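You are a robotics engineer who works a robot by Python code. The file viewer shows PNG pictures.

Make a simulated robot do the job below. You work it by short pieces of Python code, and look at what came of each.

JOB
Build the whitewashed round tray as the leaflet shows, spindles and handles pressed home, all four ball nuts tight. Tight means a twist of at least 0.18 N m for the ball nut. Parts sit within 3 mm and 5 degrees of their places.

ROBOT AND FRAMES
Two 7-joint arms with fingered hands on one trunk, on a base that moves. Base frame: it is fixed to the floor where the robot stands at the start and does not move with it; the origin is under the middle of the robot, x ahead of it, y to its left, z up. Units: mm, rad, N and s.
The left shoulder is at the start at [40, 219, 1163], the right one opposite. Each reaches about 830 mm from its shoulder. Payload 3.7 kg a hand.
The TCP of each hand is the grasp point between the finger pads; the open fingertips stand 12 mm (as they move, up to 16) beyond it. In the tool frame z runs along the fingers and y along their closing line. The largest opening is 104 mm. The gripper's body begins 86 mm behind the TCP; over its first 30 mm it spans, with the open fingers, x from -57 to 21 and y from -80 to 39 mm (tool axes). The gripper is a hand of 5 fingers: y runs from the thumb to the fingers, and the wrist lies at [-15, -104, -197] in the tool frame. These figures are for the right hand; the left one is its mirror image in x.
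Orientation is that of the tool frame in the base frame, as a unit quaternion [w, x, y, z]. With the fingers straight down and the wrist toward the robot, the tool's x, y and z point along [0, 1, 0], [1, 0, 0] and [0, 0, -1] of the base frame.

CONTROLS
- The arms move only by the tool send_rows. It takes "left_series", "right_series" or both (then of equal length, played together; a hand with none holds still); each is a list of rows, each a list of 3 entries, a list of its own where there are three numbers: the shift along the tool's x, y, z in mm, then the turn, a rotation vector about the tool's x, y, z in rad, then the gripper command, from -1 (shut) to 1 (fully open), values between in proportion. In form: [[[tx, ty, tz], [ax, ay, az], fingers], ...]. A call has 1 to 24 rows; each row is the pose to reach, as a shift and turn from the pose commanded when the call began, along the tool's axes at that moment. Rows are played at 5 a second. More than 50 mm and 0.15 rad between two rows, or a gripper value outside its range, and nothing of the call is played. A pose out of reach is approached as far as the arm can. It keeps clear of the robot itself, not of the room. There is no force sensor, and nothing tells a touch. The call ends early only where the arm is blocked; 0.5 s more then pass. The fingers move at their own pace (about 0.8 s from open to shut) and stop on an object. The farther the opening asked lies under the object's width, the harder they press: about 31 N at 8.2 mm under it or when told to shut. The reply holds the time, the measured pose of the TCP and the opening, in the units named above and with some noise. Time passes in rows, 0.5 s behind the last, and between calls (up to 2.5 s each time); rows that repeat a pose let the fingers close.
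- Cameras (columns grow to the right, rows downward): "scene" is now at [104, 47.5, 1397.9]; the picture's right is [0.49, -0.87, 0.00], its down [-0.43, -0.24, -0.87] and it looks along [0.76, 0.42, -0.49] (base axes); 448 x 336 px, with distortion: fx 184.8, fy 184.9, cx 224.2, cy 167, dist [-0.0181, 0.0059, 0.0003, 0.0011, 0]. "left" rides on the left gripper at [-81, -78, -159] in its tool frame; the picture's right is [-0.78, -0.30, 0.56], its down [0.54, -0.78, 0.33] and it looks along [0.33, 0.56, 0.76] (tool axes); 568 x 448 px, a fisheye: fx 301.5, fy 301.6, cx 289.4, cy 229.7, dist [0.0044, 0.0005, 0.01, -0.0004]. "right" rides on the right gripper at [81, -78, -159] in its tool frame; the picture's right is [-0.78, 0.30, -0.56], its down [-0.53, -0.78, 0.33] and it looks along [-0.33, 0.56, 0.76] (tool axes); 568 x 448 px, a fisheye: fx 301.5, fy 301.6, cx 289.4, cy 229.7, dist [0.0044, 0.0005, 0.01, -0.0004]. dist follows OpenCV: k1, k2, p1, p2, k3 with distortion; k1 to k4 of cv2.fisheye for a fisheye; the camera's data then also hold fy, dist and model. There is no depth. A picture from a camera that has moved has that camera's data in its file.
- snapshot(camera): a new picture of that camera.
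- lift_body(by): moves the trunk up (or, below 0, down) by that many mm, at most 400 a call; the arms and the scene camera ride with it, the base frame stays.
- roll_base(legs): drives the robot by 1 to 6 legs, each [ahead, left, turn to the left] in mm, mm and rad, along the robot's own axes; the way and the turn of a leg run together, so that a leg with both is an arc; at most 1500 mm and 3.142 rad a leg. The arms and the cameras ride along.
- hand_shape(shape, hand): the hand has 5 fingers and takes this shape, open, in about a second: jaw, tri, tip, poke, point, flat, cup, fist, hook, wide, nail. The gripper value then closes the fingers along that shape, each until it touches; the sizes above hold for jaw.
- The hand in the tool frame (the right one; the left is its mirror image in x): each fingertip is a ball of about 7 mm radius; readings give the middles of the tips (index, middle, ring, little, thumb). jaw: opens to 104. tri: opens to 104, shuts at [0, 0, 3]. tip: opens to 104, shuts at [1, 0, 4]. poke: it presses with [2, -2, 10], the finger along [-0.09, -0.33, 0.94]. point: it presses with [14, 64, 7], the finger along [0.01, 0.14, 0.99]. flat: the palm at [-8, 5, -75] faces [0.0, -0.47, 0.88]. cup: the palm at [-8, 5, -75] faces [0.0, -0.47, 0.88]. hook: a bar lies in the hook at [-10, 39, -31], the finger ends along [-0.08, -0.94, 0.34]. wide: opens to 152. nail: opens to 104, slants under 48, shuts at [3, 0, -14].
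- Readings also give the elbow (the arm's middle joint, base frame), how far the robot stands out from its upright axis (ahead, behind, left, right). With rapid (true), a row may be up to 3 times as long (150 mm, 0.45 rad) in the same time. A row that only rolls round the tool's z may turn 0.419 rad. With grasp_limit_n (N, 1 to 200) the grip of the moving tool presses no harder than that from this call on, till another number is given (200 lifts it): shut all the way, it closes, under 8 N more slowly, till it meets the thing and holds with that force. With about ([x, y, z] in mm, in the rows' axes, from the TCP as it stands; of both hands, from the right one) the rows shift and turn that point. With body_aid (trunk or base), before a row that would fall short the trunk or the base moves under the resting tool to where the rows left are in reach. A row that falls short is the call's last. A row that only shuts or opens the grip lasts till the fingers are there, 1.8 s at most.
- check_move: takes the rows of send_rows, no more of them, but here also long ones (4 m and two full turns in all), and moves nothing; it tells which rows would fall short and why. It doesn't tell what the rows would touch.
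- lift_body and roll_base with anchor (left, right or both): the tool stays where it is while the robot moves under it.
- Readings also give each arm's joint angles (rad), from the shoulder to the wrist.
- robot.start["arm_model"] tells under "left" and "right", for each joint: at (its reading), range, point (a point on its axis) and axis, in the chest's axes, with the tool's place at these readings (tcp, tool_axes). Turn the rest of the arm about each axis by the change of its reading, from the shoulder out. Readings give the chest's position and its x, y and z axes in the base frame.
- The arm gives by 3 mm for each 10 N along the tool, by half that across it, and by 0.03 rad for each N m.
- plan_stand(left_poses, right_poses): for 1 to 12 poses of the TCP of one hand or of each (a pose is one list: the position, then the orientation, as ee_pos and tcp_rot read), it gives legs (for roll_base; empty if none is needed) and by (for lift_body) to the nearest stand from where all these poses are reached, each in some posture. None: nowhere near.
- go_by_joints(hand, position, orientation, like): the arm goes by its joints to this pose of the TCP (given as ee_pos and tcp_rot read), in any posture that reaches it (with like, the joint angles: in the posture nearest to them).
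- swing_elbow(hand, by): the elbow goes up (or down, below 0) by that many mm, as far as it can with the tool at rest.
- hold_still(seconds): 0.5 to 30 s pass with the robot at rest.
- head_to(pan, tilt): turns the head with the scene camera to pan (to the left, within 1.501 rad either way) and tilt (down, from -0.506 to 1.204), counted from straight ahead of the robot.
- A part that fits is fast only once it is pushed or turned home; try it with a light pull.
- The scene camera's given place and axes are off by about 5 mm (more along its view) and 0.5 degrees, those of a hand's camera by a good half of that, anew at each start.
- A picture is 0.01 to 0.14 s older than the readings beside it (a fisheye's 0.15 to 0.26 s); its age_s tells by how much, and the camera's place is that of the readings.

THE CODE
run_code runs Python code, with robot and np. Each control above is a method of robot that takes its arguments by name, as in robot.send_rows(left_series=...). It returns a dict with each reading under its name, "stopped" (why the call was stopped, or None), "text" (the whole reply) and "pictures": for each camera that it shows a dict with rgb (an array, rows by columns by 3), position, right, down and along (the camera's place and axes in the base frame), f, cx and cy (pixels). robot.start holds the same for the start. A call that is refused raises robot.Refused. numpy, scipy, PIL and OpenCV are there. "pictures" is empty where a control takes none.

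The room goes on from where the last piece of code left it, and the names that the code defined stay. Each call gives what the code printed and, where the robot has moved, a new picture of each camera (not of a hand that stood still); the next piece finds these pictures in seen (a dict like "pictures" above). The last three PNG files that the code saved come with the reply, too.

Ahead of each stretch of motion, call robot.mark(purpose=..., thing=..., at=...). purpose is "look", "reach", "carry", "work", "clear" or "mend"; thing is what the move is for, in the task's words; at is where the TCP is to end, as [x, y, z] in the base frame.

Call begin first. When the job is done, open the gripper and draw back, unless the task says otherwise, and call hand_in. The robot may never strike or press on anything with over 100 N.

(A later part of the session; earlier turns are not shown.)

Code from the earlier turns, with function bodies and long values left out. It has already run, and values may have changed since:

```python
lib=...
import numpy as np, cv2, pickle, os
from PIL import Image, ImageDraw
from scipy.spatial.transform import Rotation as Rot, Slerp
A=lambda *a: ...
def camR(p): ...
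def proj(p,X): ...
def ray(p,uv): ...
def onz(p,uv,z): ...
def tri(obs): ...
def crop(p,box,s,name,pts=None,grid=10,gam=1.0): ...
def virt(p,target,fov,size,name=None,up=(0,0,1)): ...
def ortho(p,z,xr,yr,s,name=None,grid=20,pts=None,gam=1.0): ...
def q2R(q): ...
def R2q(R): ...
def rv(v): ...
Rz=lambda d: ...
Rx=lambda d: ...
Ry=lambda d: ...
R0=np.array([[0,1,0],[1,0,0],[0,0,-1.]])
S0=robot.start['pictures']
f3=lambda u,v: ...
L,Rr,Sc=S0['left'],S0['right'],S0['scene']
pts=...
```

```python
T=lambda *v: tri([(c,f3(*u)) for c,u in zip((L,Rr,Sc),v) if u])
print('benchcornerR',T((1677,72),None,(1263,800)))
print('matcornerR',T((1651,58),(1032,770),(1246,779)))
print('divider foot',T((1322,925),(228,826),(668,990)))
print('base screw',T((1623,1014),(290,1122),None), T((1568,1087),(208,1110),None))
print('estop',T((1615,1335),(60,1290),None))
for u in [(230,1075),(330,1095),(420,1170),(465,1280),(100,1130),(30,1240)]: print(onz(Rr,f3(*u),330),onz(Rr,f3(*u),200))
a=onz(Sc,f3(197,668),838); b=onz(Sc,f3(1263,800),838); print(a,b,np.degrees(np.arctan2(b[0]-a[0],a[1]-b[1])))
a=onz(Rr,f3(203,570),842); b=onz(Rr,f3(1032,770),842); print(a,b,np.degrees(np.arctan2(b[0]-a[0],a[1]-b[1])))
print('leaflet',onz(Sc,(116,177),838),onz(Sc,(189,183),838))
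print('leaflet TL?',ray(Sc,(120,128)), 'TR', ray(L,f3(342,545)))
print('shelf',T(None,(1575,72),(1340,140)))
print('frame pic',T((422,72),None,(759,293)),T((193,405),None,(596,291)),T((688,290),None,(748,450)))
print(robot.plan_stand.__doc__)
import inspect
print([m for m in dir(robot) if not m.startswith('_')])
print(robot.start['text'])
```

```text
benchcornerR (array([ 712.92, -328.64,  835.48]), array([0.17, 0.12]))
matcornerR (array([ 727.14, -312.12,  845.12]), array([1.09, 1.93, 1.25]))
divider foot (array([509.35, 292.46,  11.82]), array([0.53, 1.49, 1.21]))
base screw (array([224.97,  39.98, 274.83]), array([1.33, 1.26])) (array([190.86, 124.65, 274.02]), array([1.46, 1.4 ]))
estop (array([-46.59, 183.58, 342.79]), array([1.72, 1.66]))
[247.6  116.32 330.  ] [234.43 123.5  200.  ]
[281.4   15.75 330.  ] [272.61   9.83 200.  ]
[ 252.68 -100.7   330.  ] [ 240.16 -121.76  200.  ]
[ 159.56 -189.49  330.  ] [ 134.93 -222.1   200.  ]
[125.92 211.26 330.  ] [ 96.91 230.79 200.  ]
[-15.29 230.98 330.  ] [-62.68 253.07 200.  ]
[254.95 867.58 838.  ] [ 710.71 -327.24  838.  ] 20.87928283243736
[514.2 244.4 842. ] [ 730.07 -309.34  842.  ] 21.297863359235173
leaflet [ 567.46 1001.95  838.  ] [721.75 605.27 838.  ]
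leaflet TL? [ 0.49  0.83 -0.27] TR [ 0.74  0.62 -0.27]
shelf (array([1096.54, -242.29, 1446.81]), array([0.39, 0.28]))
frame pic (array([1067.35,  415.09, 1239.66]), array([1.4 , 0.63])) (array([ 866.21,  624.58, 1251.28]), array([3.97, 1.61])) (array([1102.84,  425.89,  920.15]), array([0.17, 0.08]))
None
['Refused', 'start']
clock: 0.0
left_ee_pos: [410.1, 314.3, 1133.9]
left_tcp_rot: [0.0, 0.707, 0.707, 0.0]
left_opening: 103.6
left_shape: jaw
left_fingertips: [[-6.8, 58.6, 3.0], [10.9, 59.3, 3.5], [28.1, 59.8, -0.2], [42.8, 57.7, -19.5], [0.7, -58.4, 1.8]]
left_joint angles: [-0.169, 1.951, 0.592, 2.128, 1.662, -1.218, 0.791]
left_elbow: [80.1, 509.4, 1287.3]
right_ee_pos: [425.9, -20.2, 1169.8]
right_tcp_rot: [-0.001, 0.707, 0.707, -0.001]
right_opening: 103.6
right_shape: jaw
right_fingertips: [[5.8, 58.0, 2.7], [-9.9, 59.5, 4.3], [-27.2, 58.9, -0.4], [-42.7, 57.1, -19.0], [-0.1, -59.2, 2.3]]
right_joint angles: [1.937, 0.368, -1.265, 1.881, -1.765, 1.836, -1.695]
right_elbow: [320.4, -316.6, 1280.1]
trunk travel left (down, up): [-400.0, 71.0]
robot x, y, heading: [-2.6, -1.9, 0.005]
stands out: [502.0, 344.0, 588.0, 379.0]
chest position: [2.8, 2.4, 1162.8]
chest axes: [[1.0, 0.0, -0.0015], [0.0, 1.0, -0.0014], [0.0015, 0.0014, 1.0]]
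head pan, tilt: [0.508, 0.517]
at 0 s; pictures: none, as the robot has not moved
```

```python
lib2 = r'''
TH=np.radians(21.0); WB=Rz(21.0)   # bench -> world
toB=lambda X: np.asarray(X,float)@WB
toW=lambda X: np.asarray(X,float)@WB.T
def picB(p,st=None):
    q=dict(p)
    for k in ('position','right','down','along'): q[k]=toB(p[k])
    return q
ST={}; CMD={}; GR={'left':1.0,'right':1.0}; PICS=[]; LOG=[]
def upd(r):
    for k,v in r.items():
        if k not in ('pictures','text'): ST[k]=v
    LOG.append({k:v for k,v in r.items() if k not in('pictures',)})
    return r
def meas(h): return toB(ST[h+'_ee_pos']), WB.T@q2R(ST[h+'_tcp_rot'])
def resync(h=None):
    for k in ([h] if h else ['left','right']): CMD[k]=meas(k)
def baseB():
    b=ST['robot x, y, heading']; p=toB([b[0],b[1],0]); return p[0],p[1],b[2]-TH
def chestB(): return toB(ST['chest position']), WB.T@np.array(ST['chest axes']).T
AM=robot.start['arm_model']
def fk(h,q,full=False):
    m=AM[h]; R=np.eye(3); t=np.zeros(3); P=[]; Ax=[]
    for i in range(7):
        a=A(m['axis'][i]); a/=np.linalg.norm(a); p=A(m['point'][i])
        P.append(R@p+t); Ax.append(R@a)
        Ri=rv(a*(q[i]-m['at'][i])); t=R@(p-Ri@p)+t; R=R@Ri
    o=(R@A(m['tcp'])+t, R@np.array(m['tool_axes']).T)
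    return o+(np.array(P),np.array(Ax)) if full else o
def ik(h,p,R,q0,chest=None,it=60,marg=0.05):
    c,C=chest if chest is not None else chestB()
    p=C.T@(A(p)-c); R=C.T@R; q=A(q0).copy(); rg=np.array(AM[h]['range']); lo=rg[:,0]+marg; hi=rg[:,1]-marg
    for i in range(it):
        x,Q,P,Ax=fk(h,q,True)
        e=np.r_[(p-x)/300,Rot.from_matrix(R@Q.T).as_rotvec()]
        if np.linalg.norm(e)<1e-3: break
        J=np.r_[np.cross(Ax,x-P).T/300,Ax.T]
        w=np.ones(7)
        for k in range(2):
            Jw=J*w; dq=w*(Jw.T@np.linalg.solve(Jw@Jw.T+1e-3*np.eye(6),e))
            bad=((q<=lo+1e-6)&(dq<0))|((q>=hi-1e-6)&(dq>0))
            if not bad.any(): break
            w[bad]=0
        dq*=min(1,0.3/(np.abs(dq).max()+1e-9)); q=np.clip(q+dq,lo,hi)
    return q,np.linalg.norm(e[:3])*300,np.degrees(np.linalg.norm(e[3:]))
def ang(Ra,Rb): return np.linalg.norm(Rot.from_matrix(Ra.T@Rb).as_rotvec())
def seg(a,b,n=None,v=40,w=0.13,ease=False):
    # a,b = (pos,R,grip)
    d=np.linalg.norm(A(b[0])-A(a[0])); r=Rot.from_matrix(a[1].T@b[1]).as_rotvec()
    if n is None: n=max(1,int(np.ceil(max(d/v,np.linalg.norm(r)/w)*(1.4 if ease else 1))))
    o=[]
    for i in range(1,n+1):
        s=i/n
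        if ease: s=0.75*(3*s*s-2*s**3)+0.25*s
        o.append((A(a[0])+(A(b[0])-A(a[0]))*s, a[1]@rv(r*s), a[2]+(b[2]-a[2])*s))
    return o
def cur(h): return (CMD[h][0].copy(),CMD[h][1].copy(),GR[h])
def spline(h,way,v=40,w=0.12,rad=40,start=None,ease=True):
    # rounded polyline through way points (pos,R,grip); None = as before
    W=[start or cur(h)]
    for x in way:
        x=list(x)+[None]*(3-len(x)); W.append(tuple(W[-1][i] if x[i] is None else (A(x[i]) if i==0 else x[i]) for i in range(3)))
    cost=[max(np.linalg.norm(W[i+1][0]-W[i][0])/v,ang(W[i][1],W[i+1][1])/w,1e-3) for i in range(len(W)-1)]
    S=np.r_[0,np.cumsum(cost)]; tot=S[-1]
    sl=Slerp(S,Rot.from_matrix(np.array([x[1] for x in W])))
    P=np.array([x[0] for x in W]); G=np.array([x[2] for x in W])
    n=max(1,int(np.ceil(tot+(1 if ease and tot>1.5 else 0))))
    ts=np.arange(1,n+1)/n
    if ease and n>=3:
        wt=np.ones(n); wt[0]=.5; wt[-1]=.5; ts=np.cumsum(wt)/wt.sum()
    o=[]
    for s in ts*tot:
        s=min(s,tot); hw=min(rad/v,s,tot-s); ss=s+np.linspace(-hw,hw,7)
        o.append((np.array([np.interp(ss,S,P[:,k]).mean() for k in range(3)]), sl(np.clip(ss,0,tot)).mean().as_matrix(), float(np.interp(s,S,G))))
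    return o
def rows_of(path,c):
    p0,Q0=c
    return [[[float(x) for x in Q0.T@(p-p0)],[float(x) for x in Rot.from_matrix(Q0.T@Q).as_rotvec()],float(np.clip(g,-1,1))] for p,Q,g in path]
def play(left=None,right=None,quiet=False,**kw):
    P={k:list(v) for k,v in (('left',left),('right',right)) if v}
    n=max(len(v) for v in P.values())
    for k in P: P[k]+= [P[k][-1]]*(n-len(P[k]))
    i=0
    while i<n:
        j=min(n,i+24)
        while j>i+1 and any(ang(CMD[k][1],x[1])>3.0 for k in P for x in P[k][i:j]): j-=1
        r=upd(robot.send_rows(**{k+'_series':rows_of(P[k][i:j],CMD[k]) for k in P},**kw))
        for k in P: CMD[k]=P[k][j-1][:2]; GR[k]=P[k][j-1][2]
        if r['stopped']:
            print('STOPPED',r['stopped']); print(r['text'])
            for k in P: resync(k)
            raise RuntimeError('stopped')
        i=j
    if not quiet:
        for k in P: show(k)
    return r
def show(h):
    p,Q=meas(h); e=np.degrees(Rot.from_matrix(Q@CMD[h][1].T).as_rotvec())
    print(h,'t=%.1f'%ST['clock'],'at',p,'err',p-CMD[h][0],'rot',e,'open',ST[h+'_opening'],'q',A(ST[h+'_joint angles']))
def chk(left=None,right=None):
    P={k:list(v) for k,v in (('left',left),('right',right)) if v}
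    kw={}
    for k,v in P.items():
        if len(v)>24: v=[v[int(round(i))] for i in np.linspace(0,len(v)-1,24)]
        kw[k+'_series']=rows_of(v,CMD[k])
    r=robot.check_move(**kw); print('check:',r['text'][:900]); return r
def mark(purpose,thing,at): robot.mark(purpose=purpose,thing=thing,at=[float(round(x,1)) for x in toW(at)])
def drive(U,V,hd=0.0,**kw):
    u,v,a=baseB(); th=hd-a; d=Rz(-np.degrees(a))[:2,:2]@A(U-u,V-v)
    M=np.eye(2) if abs(th)<1e-4 else np.array([[np.sin(th),-(1-np.cos(th))],[1-np.cos(th),np.sin(th)]])/th
    l=np.linalg.solve(M,d); r=upd(robot.roll_base(legs=[[float(l[0]),float(l[1]),float(th)]],**kw)); resync()
    print('base',A(baseB()),r['stopped']); return r
def snap(cam,tag=''):
    r=robot.snapshot(camera=cam); upd(r); p=picB(r['pictures'][cam]); p['cam']=cam; p['tag']=tag; p['id']=len(PICS); p['base']=baseB(); p['chest']=chestB()
    if cam!='scene': p['tcp']=meas(cam); p['tips']=np.array(ST[cam+'_fingertips']); p['open']=ST[cam+'_opening']
    PICS.append(p); return p
CAMT={'left':(A(-81,-78,-159),np.array([[-0.78,-0.30,0.56],[0.54,-0.78,0.33],[0.33,0.56,0.76]]).T),'right':(A(81,-78,-159),np.array([[-0.78,0.30,-0.56],[-0.53,-0.78,0.33],[-0.33,0.56,0.76]]).T)}
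def fakecam(h,p,Q):
    t,C=CAMT[h]; C=Q@C; o=dict(robot.start['pictures'][h]); o.update(position=A(p)+Q@t,right=C[:,0],down=C[:,1],along=C[:,2]); return o
'''
open('lib2.py','w').write(lib2); exec(lib2)
upd(robot.start); resync()
print(CMD, baseB())
for h in ('left','right'):
    x,Q,P,Ax=fk(h,ST[h+'_joint angles'],True); print(h,x,np.linalg.norm(P[3]-P[1]),np.linalg.norm(P[5]-P[3]))
mask=np.zeros((448,568),np.uint8)
cv2.fillPoly(mask,[np.array([(0,284),(60,284),(110,245),(190,175),(225,175),(280,198),(293,215),(270,240),(230,245),(215,258),(260,280),(290,325),(348,368),(340,393),(290,385),(200,340),(185,395),(150,420),(150,448),(0,448)])],1)
MASK={'left':mask,'right':mask[:,::-1]}
gu,gv=np.meshgrid(np.linspace(0,1,12),np.linspace(0,1,9))
LF=np.stack([890+gv*90,306+gu*426,838+gv*310],-1).reshape(-1,3)
ch=(A(190,100,1163),np.eye(3))
res=[]; rng=np.random.default_rng(0)
for i in range(20000):
    p=A(rng.uniform(560,800),rng.uniform(350,750),rng.uniform(1010,1200))
    e=(rng.uniform(-30,80),rng.uniform(-70,0),rng.uniform(-40,40)); Q=Rz(e[0])@Ry(e[1])@Rx(e[2])@R0
    c=fakecam('left',p,Q); uv=proj(c,LF).round().astype(int)
    ok=(uv[:,0]>3)&(uv[:,0]<565)&(uv[:,1]>3)&(uv[:,1]<445)&(np.hypot(uv[:,0]-289,uv[:,1]-230)<325)
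    ok[ok]=mask[uv[ok,1],uv[ok,0]]==0
    if ok.mean()>0.95:
        area=cv2.contourArea(cv2.convexHull(uv.astype(np.int32))); res.append((area,ok.mean(),p,e,Q))
res.sort(key=lambda r:-r[0])
for r in res[:25]:
    q,ep,er=ik('left',r[2],r[4],ST['left_joint angles'],ch); print(int(r[0]),round(r[1],2),r[2],A(r[3]),round(ep),round(er),q)
```

```text
{'left': (array([ 495.5 ,  146.46, 1133.9 ]), array([[ 0.36,  0.93,  0.  ],
       [ 0.93, -0.36,  0.  ],
       [ 0.  ,  0.  , -1.  ]])), 'right': (array([ 390.37, -171.49, 1169.8 ]), array([[ 0.36,  0.93, -0.  ],
       [ 0.93, -0.36,  0.  ],
       [ 0.  , -0.  , -1.  ]]))} (np.float64(-3.1082082130287954), np.float64(-0.8420461415269026), np.float64(-0.3615191429188092))
left [406.55 311.1  -26.38] 317.785556882126 293.4555848621512
right [422.71 -22.89   9.67] 317.7932181652823 293.43043536465535
80352 0.96 [ 776.61  393.67 1012.83] [ 76.51 -20.08 -24.22] 16 2 [-1.1   2.52  0.88  1.81  0.91 -1.6   2.6 ]
74541 0.96 [ 753.46  676.94 1018.16] [ 13.71  -7.8  -33.57] 9 1 [-1.1   1.93  0.75  0.86  2.81 -0.83 -0.47]
74064 0.95 [ 730.53  601.3  1029.11] [ 29.54 -32.61 -31.22] 0 0 [-0.02  1.06  0.33  1.75  0.97 -0.61  0.59]
72156 0.96 [ 767.95  393.74 1021.16] [ 77.04 -23.25 -31.8 ] 9 1 [-1.1   2.52  0.84  1.9   0.78 -1.65  2.74]
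70703 0.96 [ 778.22  703.39 1026.12] [  4.64 -25.57 -27.41] 37 6 [-1.1   1.82  0.88  0.97  2.81 -0.69 -0.78]
69331 0.95 [ 773.12  617.06 1143.02] [-28.54 -29.79  27.26] 0 0 [-0.52  1.8   0.57  1.47  1.97 -0.39 -0.64]
68950 0.96 [ 744.69  703.99 1029.78] [  5.2  -28.15 -16.56] 0 0 [ 0.62  1.21 -0.16  1.02  1.82 -0.89 -0.55]
68713 0.95 [ 776.35  694.84 1072.37] [ -4.06 -33.08 -11.08] 10 2 [-1.1   1.83  0.96  0.96  2.81 -0.65 -1.03]
68470 0.95 [ 747.95  519.64 1138.15] [-19.97 -34.82  36.68] 0 0 [-0.48  1.82  0.51  2.03  0.4  -0.72  0.96]
68436 0.96 [ 695.68  561.85 1010.53] [ 26.44 -35.99 -19.59] 0 0 [-0.16  0.95  0.4   2.03  0.55 -0.76  0.77]
68068 0.97 [ 774.86  423.39 1074.88] [ 57.64 -40.69 -21.45] 0 0 [-0.96  2.49  0.68  1.97  0.54 -1.58  2.47]
68007 0.96 [ 762.28  647.95 1086.09] [ 18.02 -11.92 -26.88] 0 0 [-0.78  1.91  0.65  1.11  2.37 -0.68 -0.08]
67733 0.96 [ 727.63  444.52 1042.45] [ 51.82 -46.98 -18.42] 0 0 [-1.04  2.33  0.62  2.17  0.24 -1.72  2.46]
67607 0.95 [ 752.22  588.26 1131.24] [ 17.88 -11.33  -3.67] 0 0 [-0.52  2.03  0.55  1.47  1.57 -0.83  0.63]
67550 0.96 [ 794.74  649.33 1159.75] [-24.3  -24.02  20.65] 0 0 [-0.77  1.96  0.81  1.12  2.23 -0.63 -0.82]
67197 0.95 [ 731.34  609.71 1080.87] [  7.44 -26.6   -9.15] 0 0 [-0.15  1.69  0.16  1.62  1.58 -0.46  0.29]
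66735 0.99 [ 738.21  689.04 1020.46] [ 14.78 -28.25 -30.01] 0 0 [ 0.42  1.14  0.09  1.1   1.82 -0.87 -0.4 ]
66412 0.97 [ 777.76  393.26 1077.24] [ 61.81  -0.04 -18.93] 0 0 [-0.78  2.52  0.69  1.66  1.43 -1.16  2.12]
66319 0.98 [ 706.4   505.22 1058.69] [ 48.13 -36.88 -29.35] 0 0 [-0.58  1.84  0.31  2.23  0.08 -1.17  2.29]
66288 0.95 [ 692.36  569.42 1081.8 ] [-16.86 -45.92  36.04] 0 0 [-0.19  1.02  0.43  2.15  0.29 -0.68  0.36]
66097 0.96 [ 715.42  447.17 1065.49] [ 49.98  -0.63 -30.59] 0 0 [-0.54  2.03  0.52  2.02  1.1  -0.96  2.05]
65956 0.96 [ 665.93  486.91 1018.32] [ 47.19 -18.73 -23.53] 0 0 [-0.48  1.8   0.32  2.29  0.51 -1.16  2.1 ]
65935 0.95 [ 687.06  472.66 1033.91] [ 43.57 -18.15 -20.84] 0 0 [-0.56  1.92  0.44  2.22  0.63 -1.12  2.06]
65862 0.97 [ 730.65  402.57 1066.12] [ 60.49  -9.09 -13.1 ] 0 0 [-0.71  2.52  0.63  1.88  1.29 -1.29  2.24]
65145 0.97 [ 734.95  396.42 1061.25] [ 62.43 -18.89  -8.71] 0 0 [-0.94  2.52  0.88  1.86  1.1  -1.63  2.25]
at 0 s; pictures: none, as the robot has not moved
```

```python
for c in ('scene','left','right'):
    p=picB(S0[c]); p.update(cam=c,tag='start',id=len(PICS),base=baseB(),chest=chestB())
    if c!='scene': p['tcp']=meas(c)
    PICS.append(p)
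mark('reach','the tray frame and leaflet',(600,414,1134))
drive(185,100,0)
print(ST['stands out'],chestB())
for c in ('scene','left','right'): snap(c,'stand1')
mark('look','leaflet',(750,588,1125))
pth=spline('left',[((750,588,1125),Rz(18)@Ry(-12)@Rx(-4)@R0)])
chk(left=pth)
play(left=pth)
pl=snap('left','leaflet')
virt(pl,(935,520,985),80,(1500,1200),'leaf.png');
```

```text
base [187.74  99.53  -0.  ] None
[502.0, 344.0, 589.0, 379.0] (array([ 190.59,  102.51, 1162.8 ]), array([[ 1.,  0.,  0.],
       [-0.,  1.,  0.],
       [-0., -0.,  1.]]))
check: every row is in reach
left fingertips at the last pose, as now bent (base frame): [[538.0, 846.0, 1136.0], [528.0, 860.0, 1134.0], [518.0, 874.0, 1137.0], [503.0, 882.0, 1154.0], [445.0, 779.0, 1112.0]]
left t=4.8 at [ 750.07  584.74 1126.9 ] err [ 0.07 -3.26  1.9 ] rot [0.08 0.13 0.05] open 103.7 q [-0.48  2.02  0.53  1.53  1.52 -0.83  0.68]
at 5 s; pictures: scene, right, left, leaf.png
```

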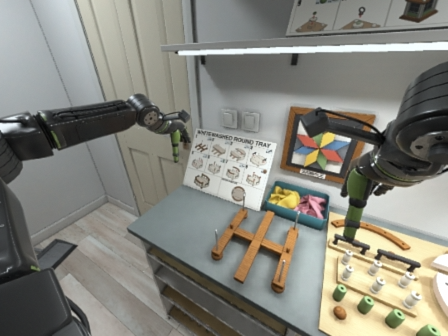

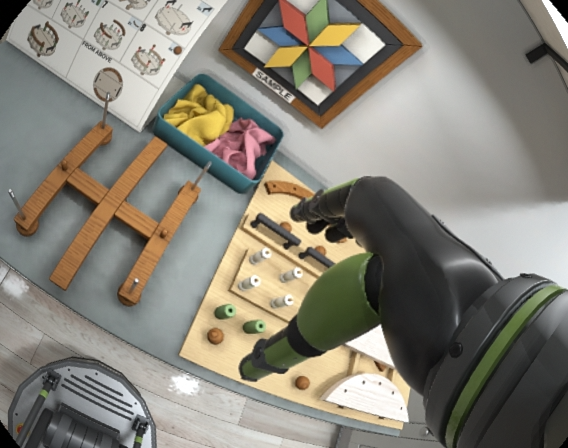

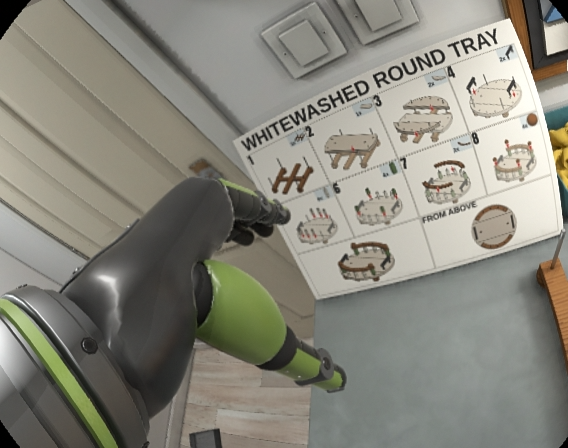

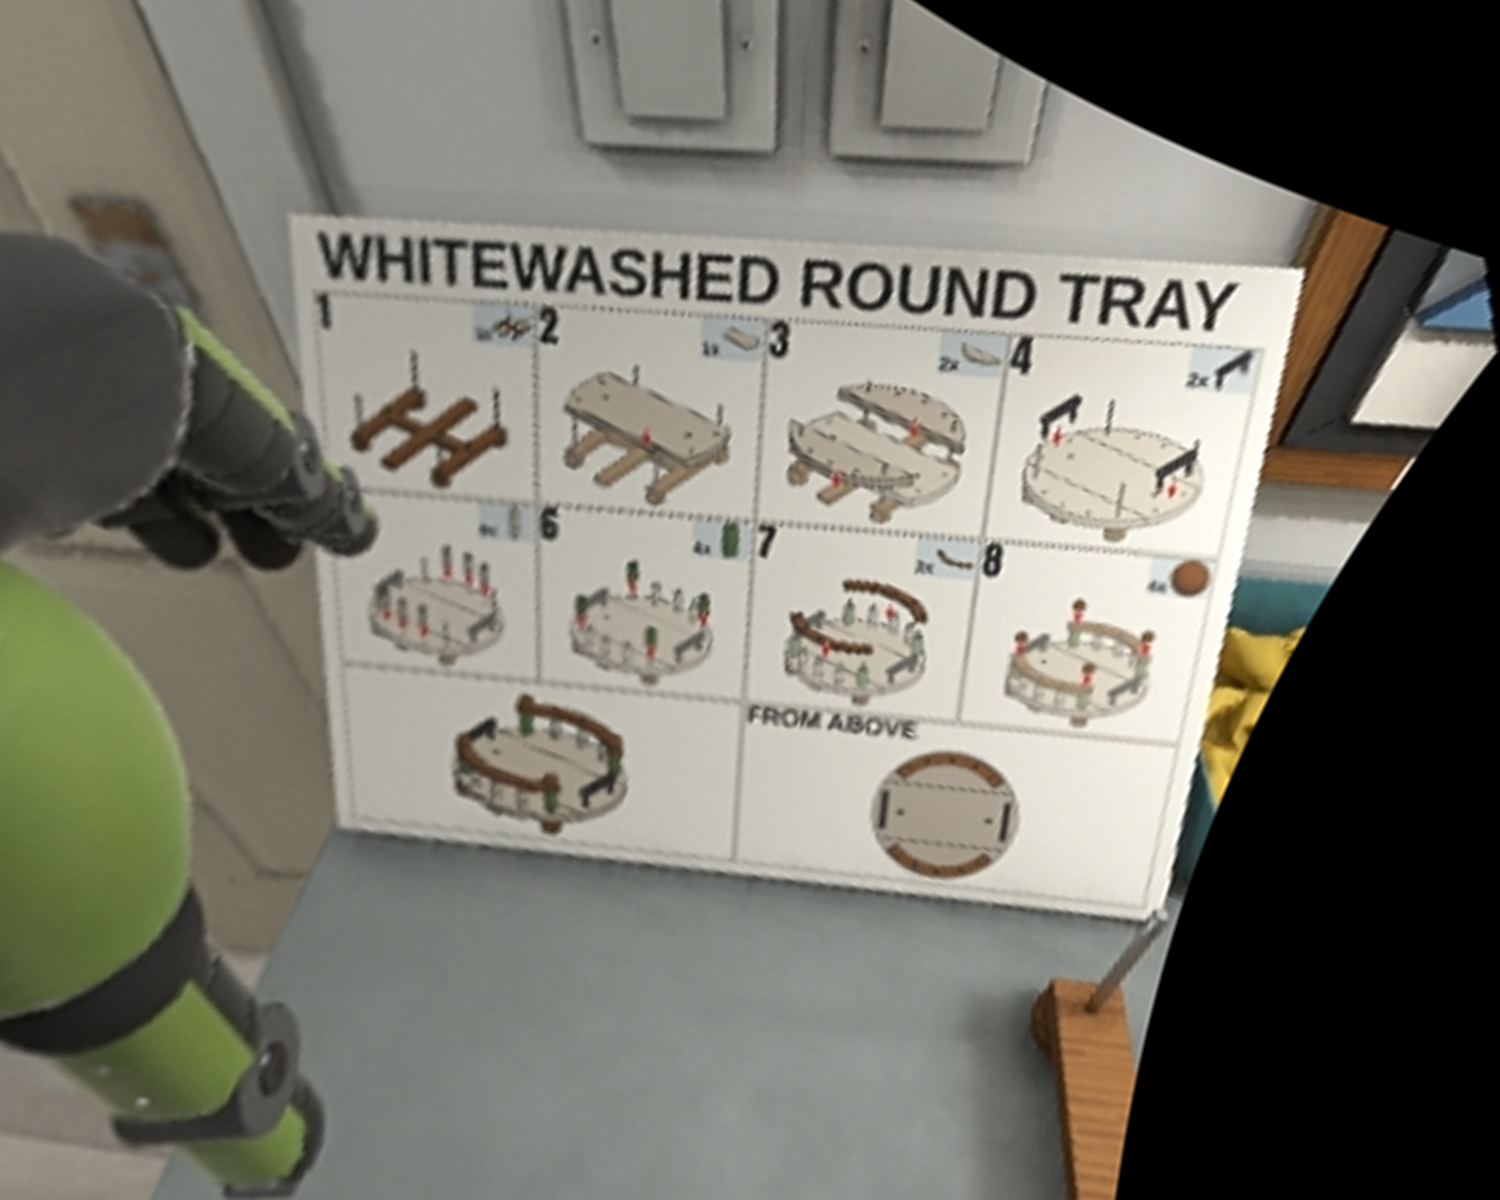

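```python
for i in range(6):
    r=upd(robot.snapshot(camera='left')); print(ST['clock'],meas('left')[0],meas('right')[0],A(baseB()),chestB()[0],toB(r['pictures']['left']['position']))
for r in LOG[:6]: print(r['clock'],toB(r['left_ee_pos']),toB(r['right_ee_pos']),r['robot x, y, heading'],r['chest position'])
print([(p['id'],p['cam'],p['tag']) for p in PICS])
crop(PICS[5],(0,80,230,320),6,'a.png')
crop(PICS[4],(180,60,568,448),4,'b.png',grid=20)
crop(PICS[5],(180,150,420,430),5,'c.png',grid=20);
```

```text
4.8 [ 750.07  584.74 1126.9 ] [ 614.08   79.51 1169.2 ] [187.57  99.38  -0.  ] [ 190.52  102.32 1162.8 ] [ 667.31  485.5  1271.  ]
4.8 [ 750.07  584.74 1126.9 ] [ 614.08   79.51 1169.2 ] [187.57  99.38  -0.  ] [ 190.52  102.32 1162.8 ] [ 667.31  485.5  1271.  ]
4.8 [ 750.07  584.74 1126.9 ] [ 614.08   79.51 1169.2 ] [187.57  99.38  -0.  ] [ 190.52  102.32 1162.8 ] [ 667.31  485.5  1271.  ]
4.8 [ 750.07  584.74 1126.9 ] [ 614.08   79.51 1169.2 ] [187.57  99.38  -0.  ] [ 190.52  102.32 1162.8 ] [ 667.31  485.5  1271.  ]
4.8 [ 750.07  584.74 1126.9 ] [ 614.08   79.51 1169.2 ] [187.57  99.38  -0.  ] [ 190.52  102.32 1162.8 ] [ 667.31  485.5  1271.  ]
4.8 [ 750.07  584.74 1126.9 ] [ 614.08   79.51 1169.2 ] [187.57  99.38  -0.  ] [ 190.52  102.32 1162.8 ] [ 667.31  485.5  1271.  ]
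0.0 [ 495.5   146.46 1133.9 ] [ 390.37 -171.49 1169.8 ] [-2.6, -1.9, 0.005] [2.8, 2.4, 1162.8]
2.3 [ 600.04  415.46 1133.7 ] [ 614.32   79.85 1168.9 ] [139.6, 160.2, 0.364] [141.2, 164.0, 1162.8]
Traceback (most recent call last):
  File "code6", line 4, in <module>
    for r in LOG[:6]: print(r['clock'],toB(r['left_ee_pos']),toB(r['right_ee_pos']),r['robot x, y, heading'],r['chest position'])
                            ~^^^^^^^^^
KeyError: 'clock'
at 5 s; pictures: none, as the robot has not moved
```

```python
print([(p['id'],p['cam'],p['tag']) for p in PICS])
a=robot.snapshot(camera='left')['pictures']['left']; b=robot.snapshot(camera='left')['pictures']['left']
print(np.abs(a['rgb'].astype(int)-b['rgb']).mean(),a['age_s'],b['age_s'],np.abs(a['rgb'].astype(int)-pl['rgb']).mean())
crop(PICS[5],(0,80,230,320),6,'a.png')
crop(PICS[4],(180,60,568,448),4,'b.png',grid=20)
crop(PICS[5],(180,150,420,430),5,'c.png',grid=20);
```

```text
[(0, 'scene', 'start'), (1, 'left', 'start'), (2, 'right', 'start'), (3, 'scene', 'stand1'), (4, 'left', 'stand1'), (5, 'right', 'stand1'), (6, 'left', 'leaflet')]
2.1034239289906105 0.236 0.236 6.289002242622401
at 5 s; pictures: a.png, b.png, c.png
```

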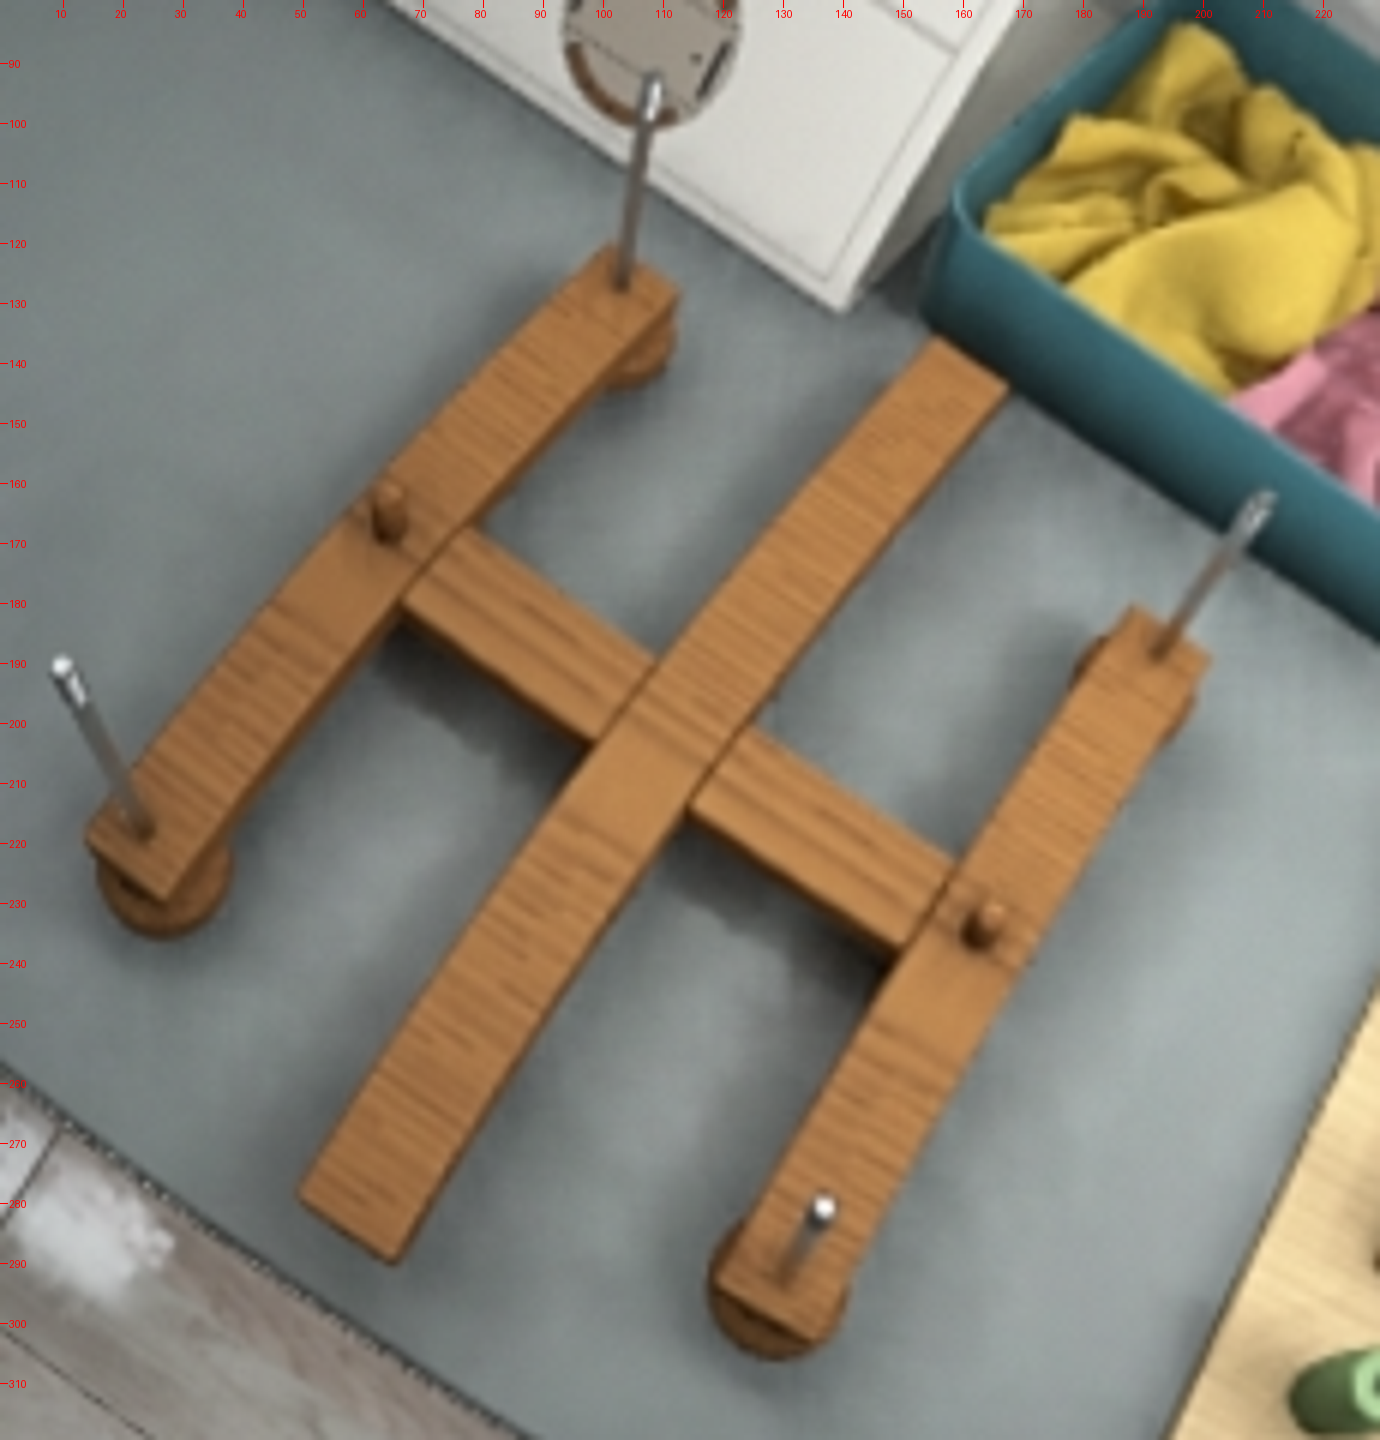

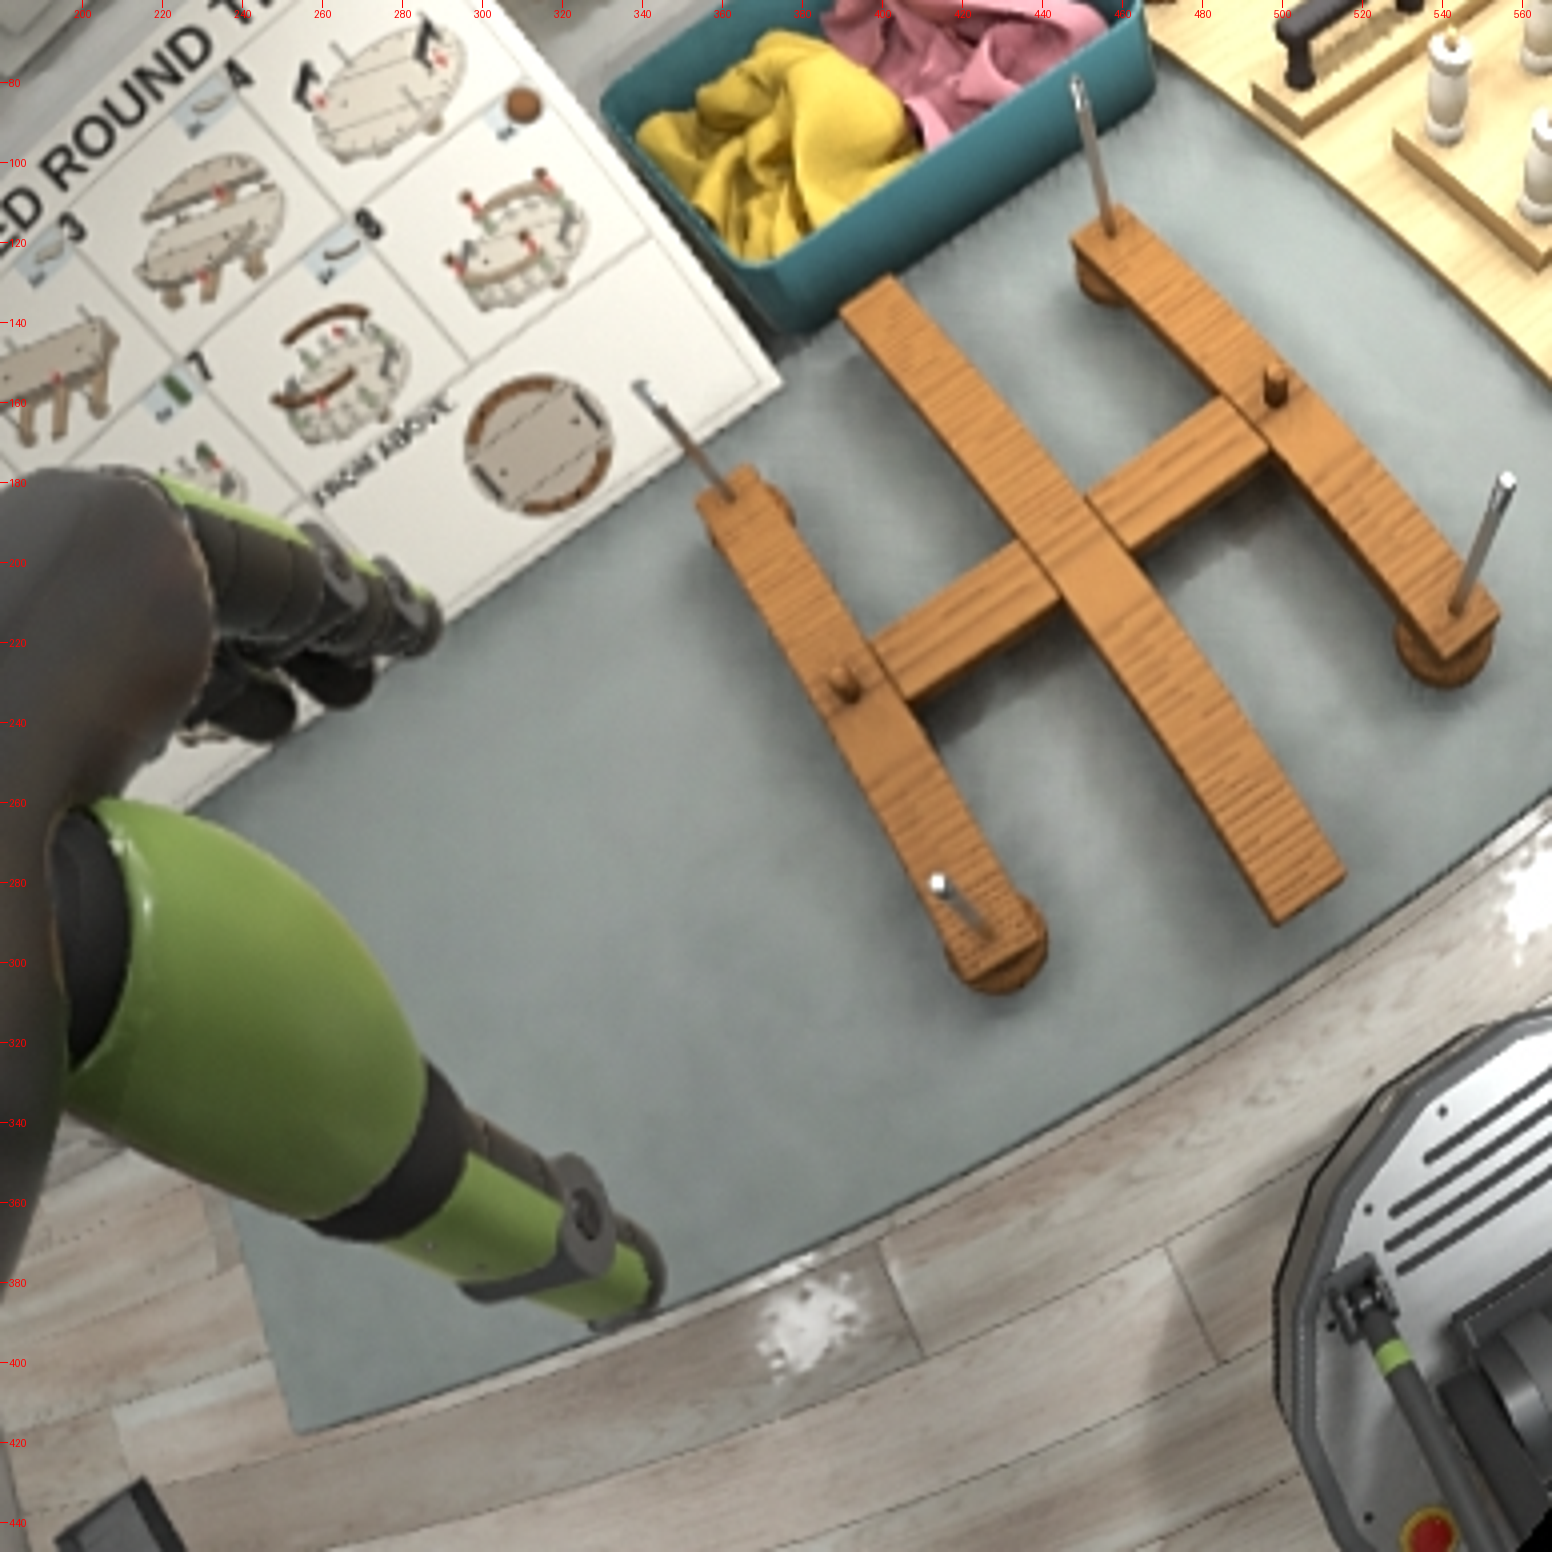

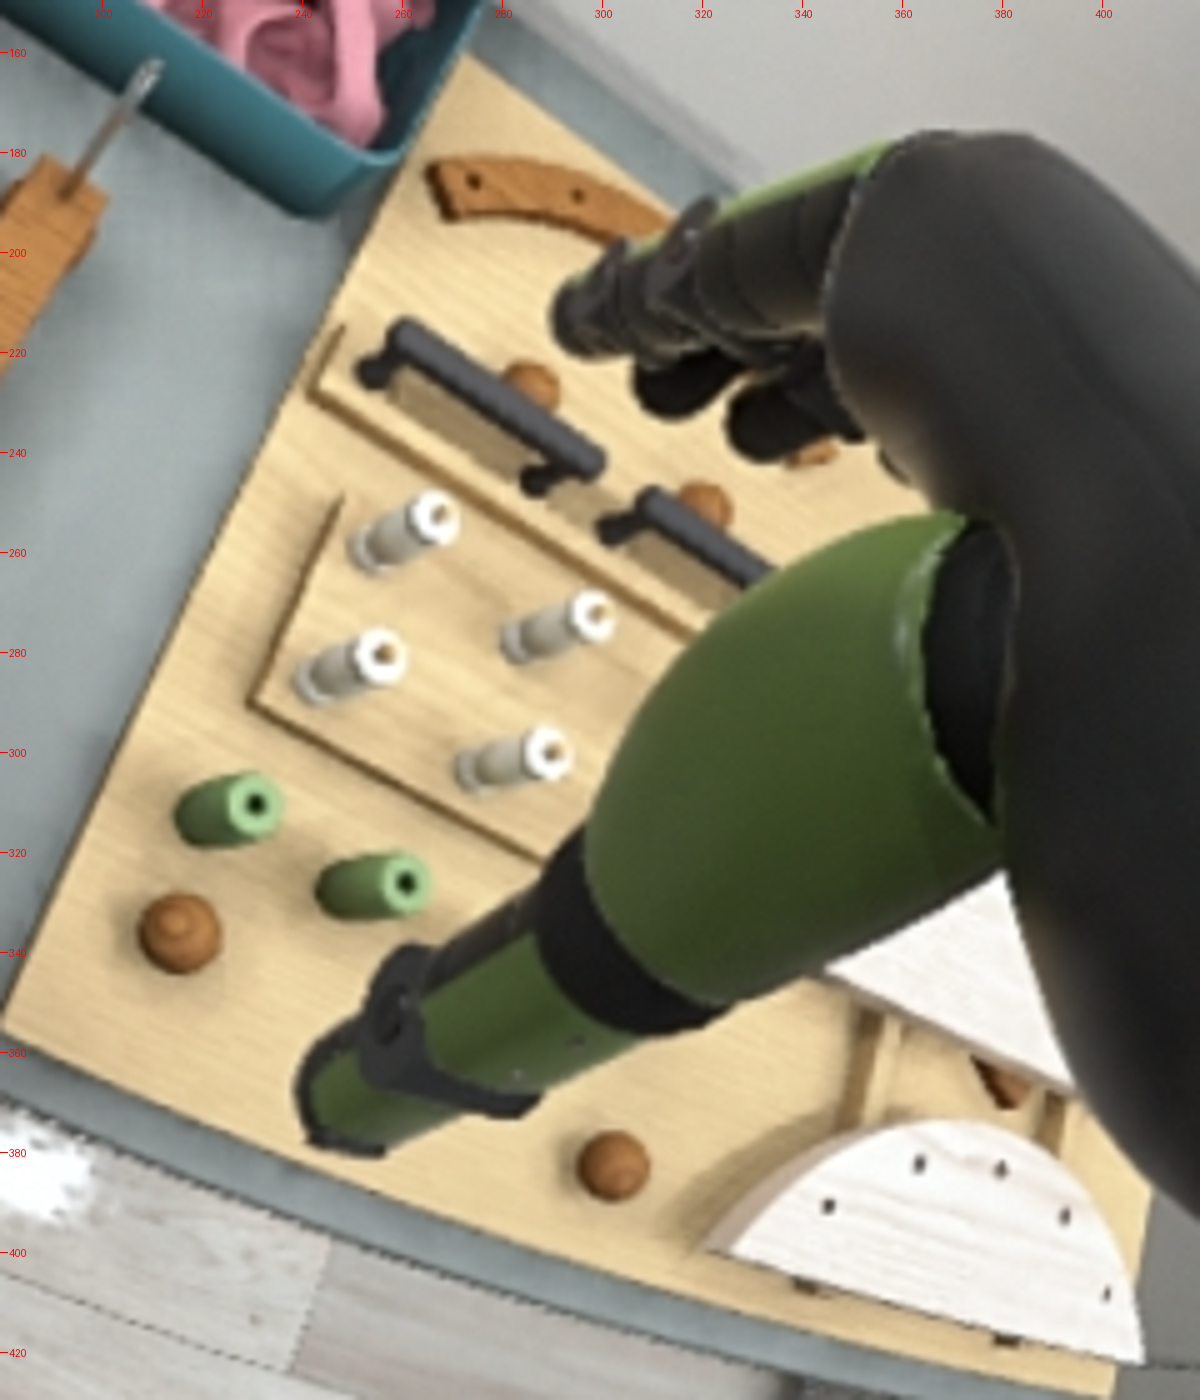

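```python
r=upd(robot.snapshot(camera='left')); print(r['text']); show('left')
def snap(cam,tag='',n=4):
    rs=[robot.snapshot(camera=cam) for i in range(n)]; r=rs[-1]; upd(r)
    p=picB(r['pictures'][cam]); p['rgb']=np.mean([x['pictures'][cam]['rgb'].astype(float) for x in rs],0).round().astype(np.uint8)
    p['cam']=cam; p['tag']=tag; p['id']=len(PICS); p['base']=baseB(); p['chest']=chestB(); p['t']=ST['clock']
    if cam!='scene': p['tcp']=meas(cam); p['tips']=np.array(ST[cam+'_fingertips']); p['open']=ST[cam+'_opening']; p['q']=A(ST[cam+'_joint angles'])
    PICS.append(p); return p
p7=snap('left','leaflet2'); p8=snap('right','stand1b'); p9=snap('scene','stand1b')
g=lambda p: cv2.cvtColor(p['rgb'],cv2.COLOR_RGB2GRAY).astype(np.float32)
print(cv2.phaseCorrelate(g(pl)[30:280,300:560],g(p7)[30:280,300:560]), pl['position'],p7['position'])
print(cv2.phaseCorrelate(g(PICS[5])[80:320,0:230],g(p8)[80:320,0:230]), PICS[5]['position'],p8['position'])
ca=lambda u,v:(0+(u+.5)/6-.5,80+(v+.5)/6-.5); cb=lambda u,v:(180+(u+.5)/4-.5,60+(v+.5)/4-.5)
FP={'rodNL':((61,665),(938,882)),'rodNR':((824,1208),(1507,481)),'rodFL':((655,78),(640,385)),'rodFR':((1265,498),(1076,79)),
'bNL':((143,830),(985,930)),'bNR':((790,1268),(1458,608)),'bFL':((624,284),(729,493)),'bFR':((1160,652),(1111,231)),
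'pegL':((389,495),(841,675)),'pegR':((988,915),(1276,373)),
'c1':((298,1194),(1277,923)),'c2':((396,1262),(1346,876)),'c3':((937,335),(839,313)),'c4':((1008,384),(890,274)),
'x1':((657,667),(1025,543)),'x2':((687,805),(1131,550)),'x3':((958,868),(1226,396)),'x4':((402,598),(907,701))}
for k,(a,b) in FP.items(): print(k,*tri([(PICS[5],ca(*a)),(PICS[4],cb(*b))]))
```

```text
taken
left t=4.8 at [ 750.07  584.74 1126.9 ] err [ 0.07 -3.26  1.9 ] rot [0.08 0.13 0.05] open 103.7 q [-0.48  2.02  0.53  1.53  1.52 -0.83  0.68]
((-0.009598386501778577, -0.005219301413262656), 0.996847826187699) [ 667.31  485.5  1271.  ] [ 667.31  485.5  1271.  ]
((-0.4009398178110075, -0.0320867285574451), 0.9940481205781301) [ 537.92  162.09 1329.6 ] [ 537.55  161.7  1329.9 ]
rodNL [613.1  360.93 964.65] [2.88 3.1 ]
rodNR [611.41 160.73 973.08] [2.28 2.42]
rodFL [826.54 362.64 958.61] [0.83 0.86]
rodFR [818.06 160.85 969.62] [0.5  0.52]
bNL [612.51 360.97 876.24] [2.15 2.25]
bNR [611.54 160.68 886.05] [2.8  2.97]
bFL [825.19 362.05 871.44] [0.7  0.72]
bFR [818.75 160.62 880.76] [0.9  0.93]
pegL [718.14 360.81 889.94] [1.94 2.02]
pegR [713.33 161.79 900.41] [1.2  1.26]
c1 [562.29 273.66 878.27] [3.03 3.23]
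c2 [562.45 245.04 875.87] [2.95 3.15]
c3 [874.09 275.51 870.11] [1.12 1.16]
c4 [870.57 246.76 875.68] [0.82 0.85]
x1 [728.91 274.46 874.83] [1.92 2.  ]
x2 [699.79 244.22 880.29] [1.94 2.03]
x3 [728.07 175.13 879.68] [1.39 1.46]
x4 [703.53 345.33 871.77] [2.3 2.4]
at 5 s; pictures: none, as the robot has not moved
```

```python
TR=np.array([(717+170*np.cos(a),261+170*np.sin(a),z) for a in np.radians(np.arange(0,360,20)) for z in (890,970)]+[(717,261,900),(717,361,900),(717,161,900)])
ch=(A(253,173,1163),np.eye(3)); res=[]
HP=np.array([(-6,59,10),(43,57,-12),(0,-60,10),(-81,-78,-159),(-100,-90,-170),(15,-104,-197),(-20,70,-60),(50,60,-60)],float)
for i in range(40000):
    p=A(rng.uniform(560,820),rng.uniform(500,750),rng.uniform(920,1100))
    e=(rng.uniform(-90,20),rng.uniform(-50,10),rng.uniform(-40,40)); Q=Rz(e[0])@Ry(e[1])@Rx(e[2])@R0
    hp=p+HP@Q.T
    if hp[:,1].min()<520 or hp[:,0].max()>850 or hp[:,2].min()<900: continue
    c=fakecam('left',p,Q); uv=proj(c,TR).round().astype(int)
    ok=(uv[:,0]>3)&(uv[:,0]<565)&(uv[:,1]>3)&(uv[:,1]<445)&(np.hypot(uv[:,0]-289,uv[:,1]-230)<325)
    ok[ok]=mask[uv[ok,1],uv[ok,0]]==0
    if ok.mean()>0.97: res.append((np.linalg.norm(c['position']-A(717,261,920)),ok.mean(),p,e,Q,c['position']))
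res.sort(key=lambda r:r[0]); print(len(res))
for r in res[:30]:
    q,ep,er=ik('left',r[2],r[4],ST['left_joint angles'],ch); print(int(r[0]),round(r[1],2),r[2].round(),A(r[3]).round(),r[5].round(),round(ep),round(er),q)
```

```text
4377
418 1.0 [658. 568. 956.] [-32. -10. -14.] [ 547.  590. 1115.] 0 0 [-0.38  1.34  0.44  1.77  1.98 -1.05 -0.53]
421 1.0 [654. 556. 966.] [-26.  10. -36.] [ 624.  600. 1153.] 0 0 [-0.78  1.77  0.52  1.52  2.49 -1.11 -0.41]
423 1.0 [674. 568. 948.] [-32. -11. -21.] [ 570.  611. 1107.] 0 0 [-0.53  1.61  0.3   1.61  2.49 -0.89 -0.85]
426 0.97 [677. 566. 976.] [-46. -32.   6.] [ 506.  604. 1061.] 0 0 [-0.31  1.    0.58  1.83  1.97 -1.02 -1.  ]
431 1.0 [746. 574. 938.] [-42.   2. -37.] [ 712.  646. 1116.] 40 7 [-1.1   2.05  0.64  1.17  2.81 -1.2  -0.88]
434 0.97 [639. 583. 933.] [-34.  -7. -19.] [ 542.  617. 1098.] 0 0 [-0.38  1.34  0.39  1.67  2.07 -1.13 -0.64]
437 1.0 [ 682.  570. 1010.] [-31.   7. -23.] [ 627.  588. 1196.] 0 0 [-0.72  1.84  0.62  1.5   2.36 -1.16 -0.47]
437 1.0 [735. 572. 965.] [-69. -44.  18.] [ 567.  664. 1002.] 0 0 [ 0.18  1.04  0.07  1.32  2.39 -1.23 -1.63]
439 1.0 [733. 583. 952.] [-58. -29.   2.] [ 583.  659. 1051.] 20 4 [-1.1   1.67  0.83  1.48  2.81 -0.91 -1.6 ]
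442 0.97 [635. 558. 990.] [-39. -38.   2.] [ 458.  588. 1065.] 0 0 [-0.39  0.78  0.8   2.    1.89 -1.1  -0.87]
442 1.0 [681. 574. 962.] [-51. -13. -11.] [ 570.  633. 1111.] 0 0 [-0.75  1.74  0.48  1.5   2.65 -1.02 -1.24]
443 1.0 [663. 570. 958.] [-45.  -0. -31.] [ 618.  636. 1136.] 0 0 [-1.01  1.9   0.62  1.3   2.73 -1.27 -0.97]
444 1.0 [624. 572. 933.] [-40.   1. -35.] [ 582.  639. 1111.] 0 0 [-0.82  1.78  0.4   1.44  2.7  -1.19 -0.91]
444 0.97 [708. 584. 985.] [-57. -33.  11.] [ 538.  643. 1060.] 0 0 [-0.13  1.18  0.32  1.59  2.24 -1.05 -1.32]
447 1.0 [659. 570. 968.] [-58. -39.  16.] [ 481.  627. 1022.] 0 0 [-0.29  0.86  0.64  1.77  2.07 -1.16 -1.3 ]
447 1.0 [724. 579. 980.] [-63. -27.   7.] [ 574.  655. 1078.] 4 1 [-1.1   1.69  0.87  1.44  2.81 -0.98 -1.66]
448 1.0 [644. 588. 958.] [-31. -16. -15.] [ 517.  618. 1103.] 0 0 [-0.34  1.11  0.6   1.76  1.91 -1.2  -0.6 ]
448 0.97 [ 595.  538. 1026.] [ -3.   8. -30.] [ 541.  552. 1213.] 0 0 [-0.17  1.08  0.71  2.05  1.66 -1.6   0.46]
448 1.0 [597. 562. 976.] [-18. -11. -22.] [ 486.  580. 1135.] 0 0 [-0.34  0.9   0.81  2.02  1.68 -1.41 -0.17]
448 1.0 [712. 573. 942.] [-57. -34.  -5.] [ 571.  670. 1036.] 0 0 [ 0.35  1.22 -0.31  1.28  2.47 -1.26 -1.42]
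450 1.0 [689. 572. 963.] [-46.   1. -39.] [ 663.  651. 1139.] 15 3 [-1.1   1.99  0.67  1.17  2.81 -1.37 -0.93]
451 1.0 [722. 582. 988.] [-74. -43.  26.] [ 550.  670. 1013.] 0 0 [ 0.09  0.99  0.27  1.41  2.31 -1.27 -1.63]
451 1.0 [638. 588. 926.] [-22.  -0. -39.] [ 579.  651. 1100.] 0 0 [-0.53  1.66  0.12  1.47  2.71 -1.02 -0.74]
452 1.0 [ 743.  581. 1009.] [-57. -10.  -5.] [ 630.  635. 1158.] 0 0 [-1.02  1.94  0.82  1.24  2.66 -1.17 -1.28]
452 1.0 [716. 570. 956.] [-50. -36. -15.] [ 580.  672. 1051.] 39 9 [-1.1   1.59  0.87  1.54  2.81 -0.98 -1.4 ]
453 1.0 [689. 580. 947.] [-41. -24. -21.] [ 569.  660. 1077.] 12 3 [-1.1   1.63  0.8   1.46  2.81 -1.   -1.27]
453 1.0 [615. 570. 937.] [-44. -14. -15.] [ 504.  625. 1088.] 0 0 [-0.35  1.16  0.51  1.73  2.02 -1.31 -0.8 ]
453 1.0 [611. 564. 982.] [-21.   5. -35.] [ 562.  610. 1165.] 0 0 [-0.34  1.3   0.52  1.72  2.03 -1.37 -0.11]
454 1.0 [737. 580. 965.] [-43.  -3. -36.] [ 690.  659. 1137.] 31 5 [-1.1   2.    0.72  1.15  2.81 -1.27 -0.93]
454 0.97 [627. 561. 994.] [-14. -10. -31.] [ 526.  599. 1156.] 0 0 [-0.3   1.04  0.69  1.87  1.82 -1.31 -0.1 ]
at 5 s; pictures: none, as the robot has not moved
```

```python
mark('clear','leaflet',(597,490,1005))
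QW=Rz(-30)@Ry(-10)@Rx(-12)@R0
play(left=spline('left',[((597,490,1005),QW)]))
snap('left','watch0')
mark('reach','middle board',(677,150,1169))
drive(250,170,0)
upd(robot.head_to(pan=-0.35,tilt=0.8)); resync(); show('left'); show('right'); print(ST['stands out'],chestB())
for c in ('scene','left','right'): snap(c,'stand2')
print([(p['id'],p['cam'],p['tag']) for p in PICS[7:]])
crop(PICS[-3],(0,0,448,336),4,'a.png',grid=20);
```

```text
left t=7.2 at [ 596.86  487.27 1004.8 ] err [-0.14 -2.73 -0.2 ] rot [ 0.17  0.06 -0.1 ] open 103.7 q [-0.35  1.33  0.59  1.87  1.88 -1.15 -0.33]
base [251.91 169.05  -0.  ] None
left t=10.4 at [ 659.48  559.42 1004.9 ] err [0. 0. 0.] rot [0. 0. 0.] open 103.7 q [-0.35  1.33  0.59  1.87  1.88 -1.15 -0.33]
right t=10.4 at [ 679.    150.68 1170.7 ] err [0. 0. 0.] rot [0. 0. 0.] open 103.5 q [ 1.94  0.37 -1.26  1.88 -1.76  1.84 -1.7 ]
[502.0, 344.0, 594.0, 379.0] (array([ 253.77,  174.44, 1162.1 ]), array([[ 1.,  0.,  0.],
       [-0.,  1.,  0.],
       [-0., -0.,  1.]]))
[(7, 'left', 'leaflet2'), (8, 'right', 'stand1b'), (9, 'scene', 'stand1b'), (10, 'left', 'watch0'), (11, 'scene', 'stand2'), (12, 'left', 'stand2'), (13, 'right', 'stand2')]
at 10 s; pictures: scene, right, left, a.png
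```

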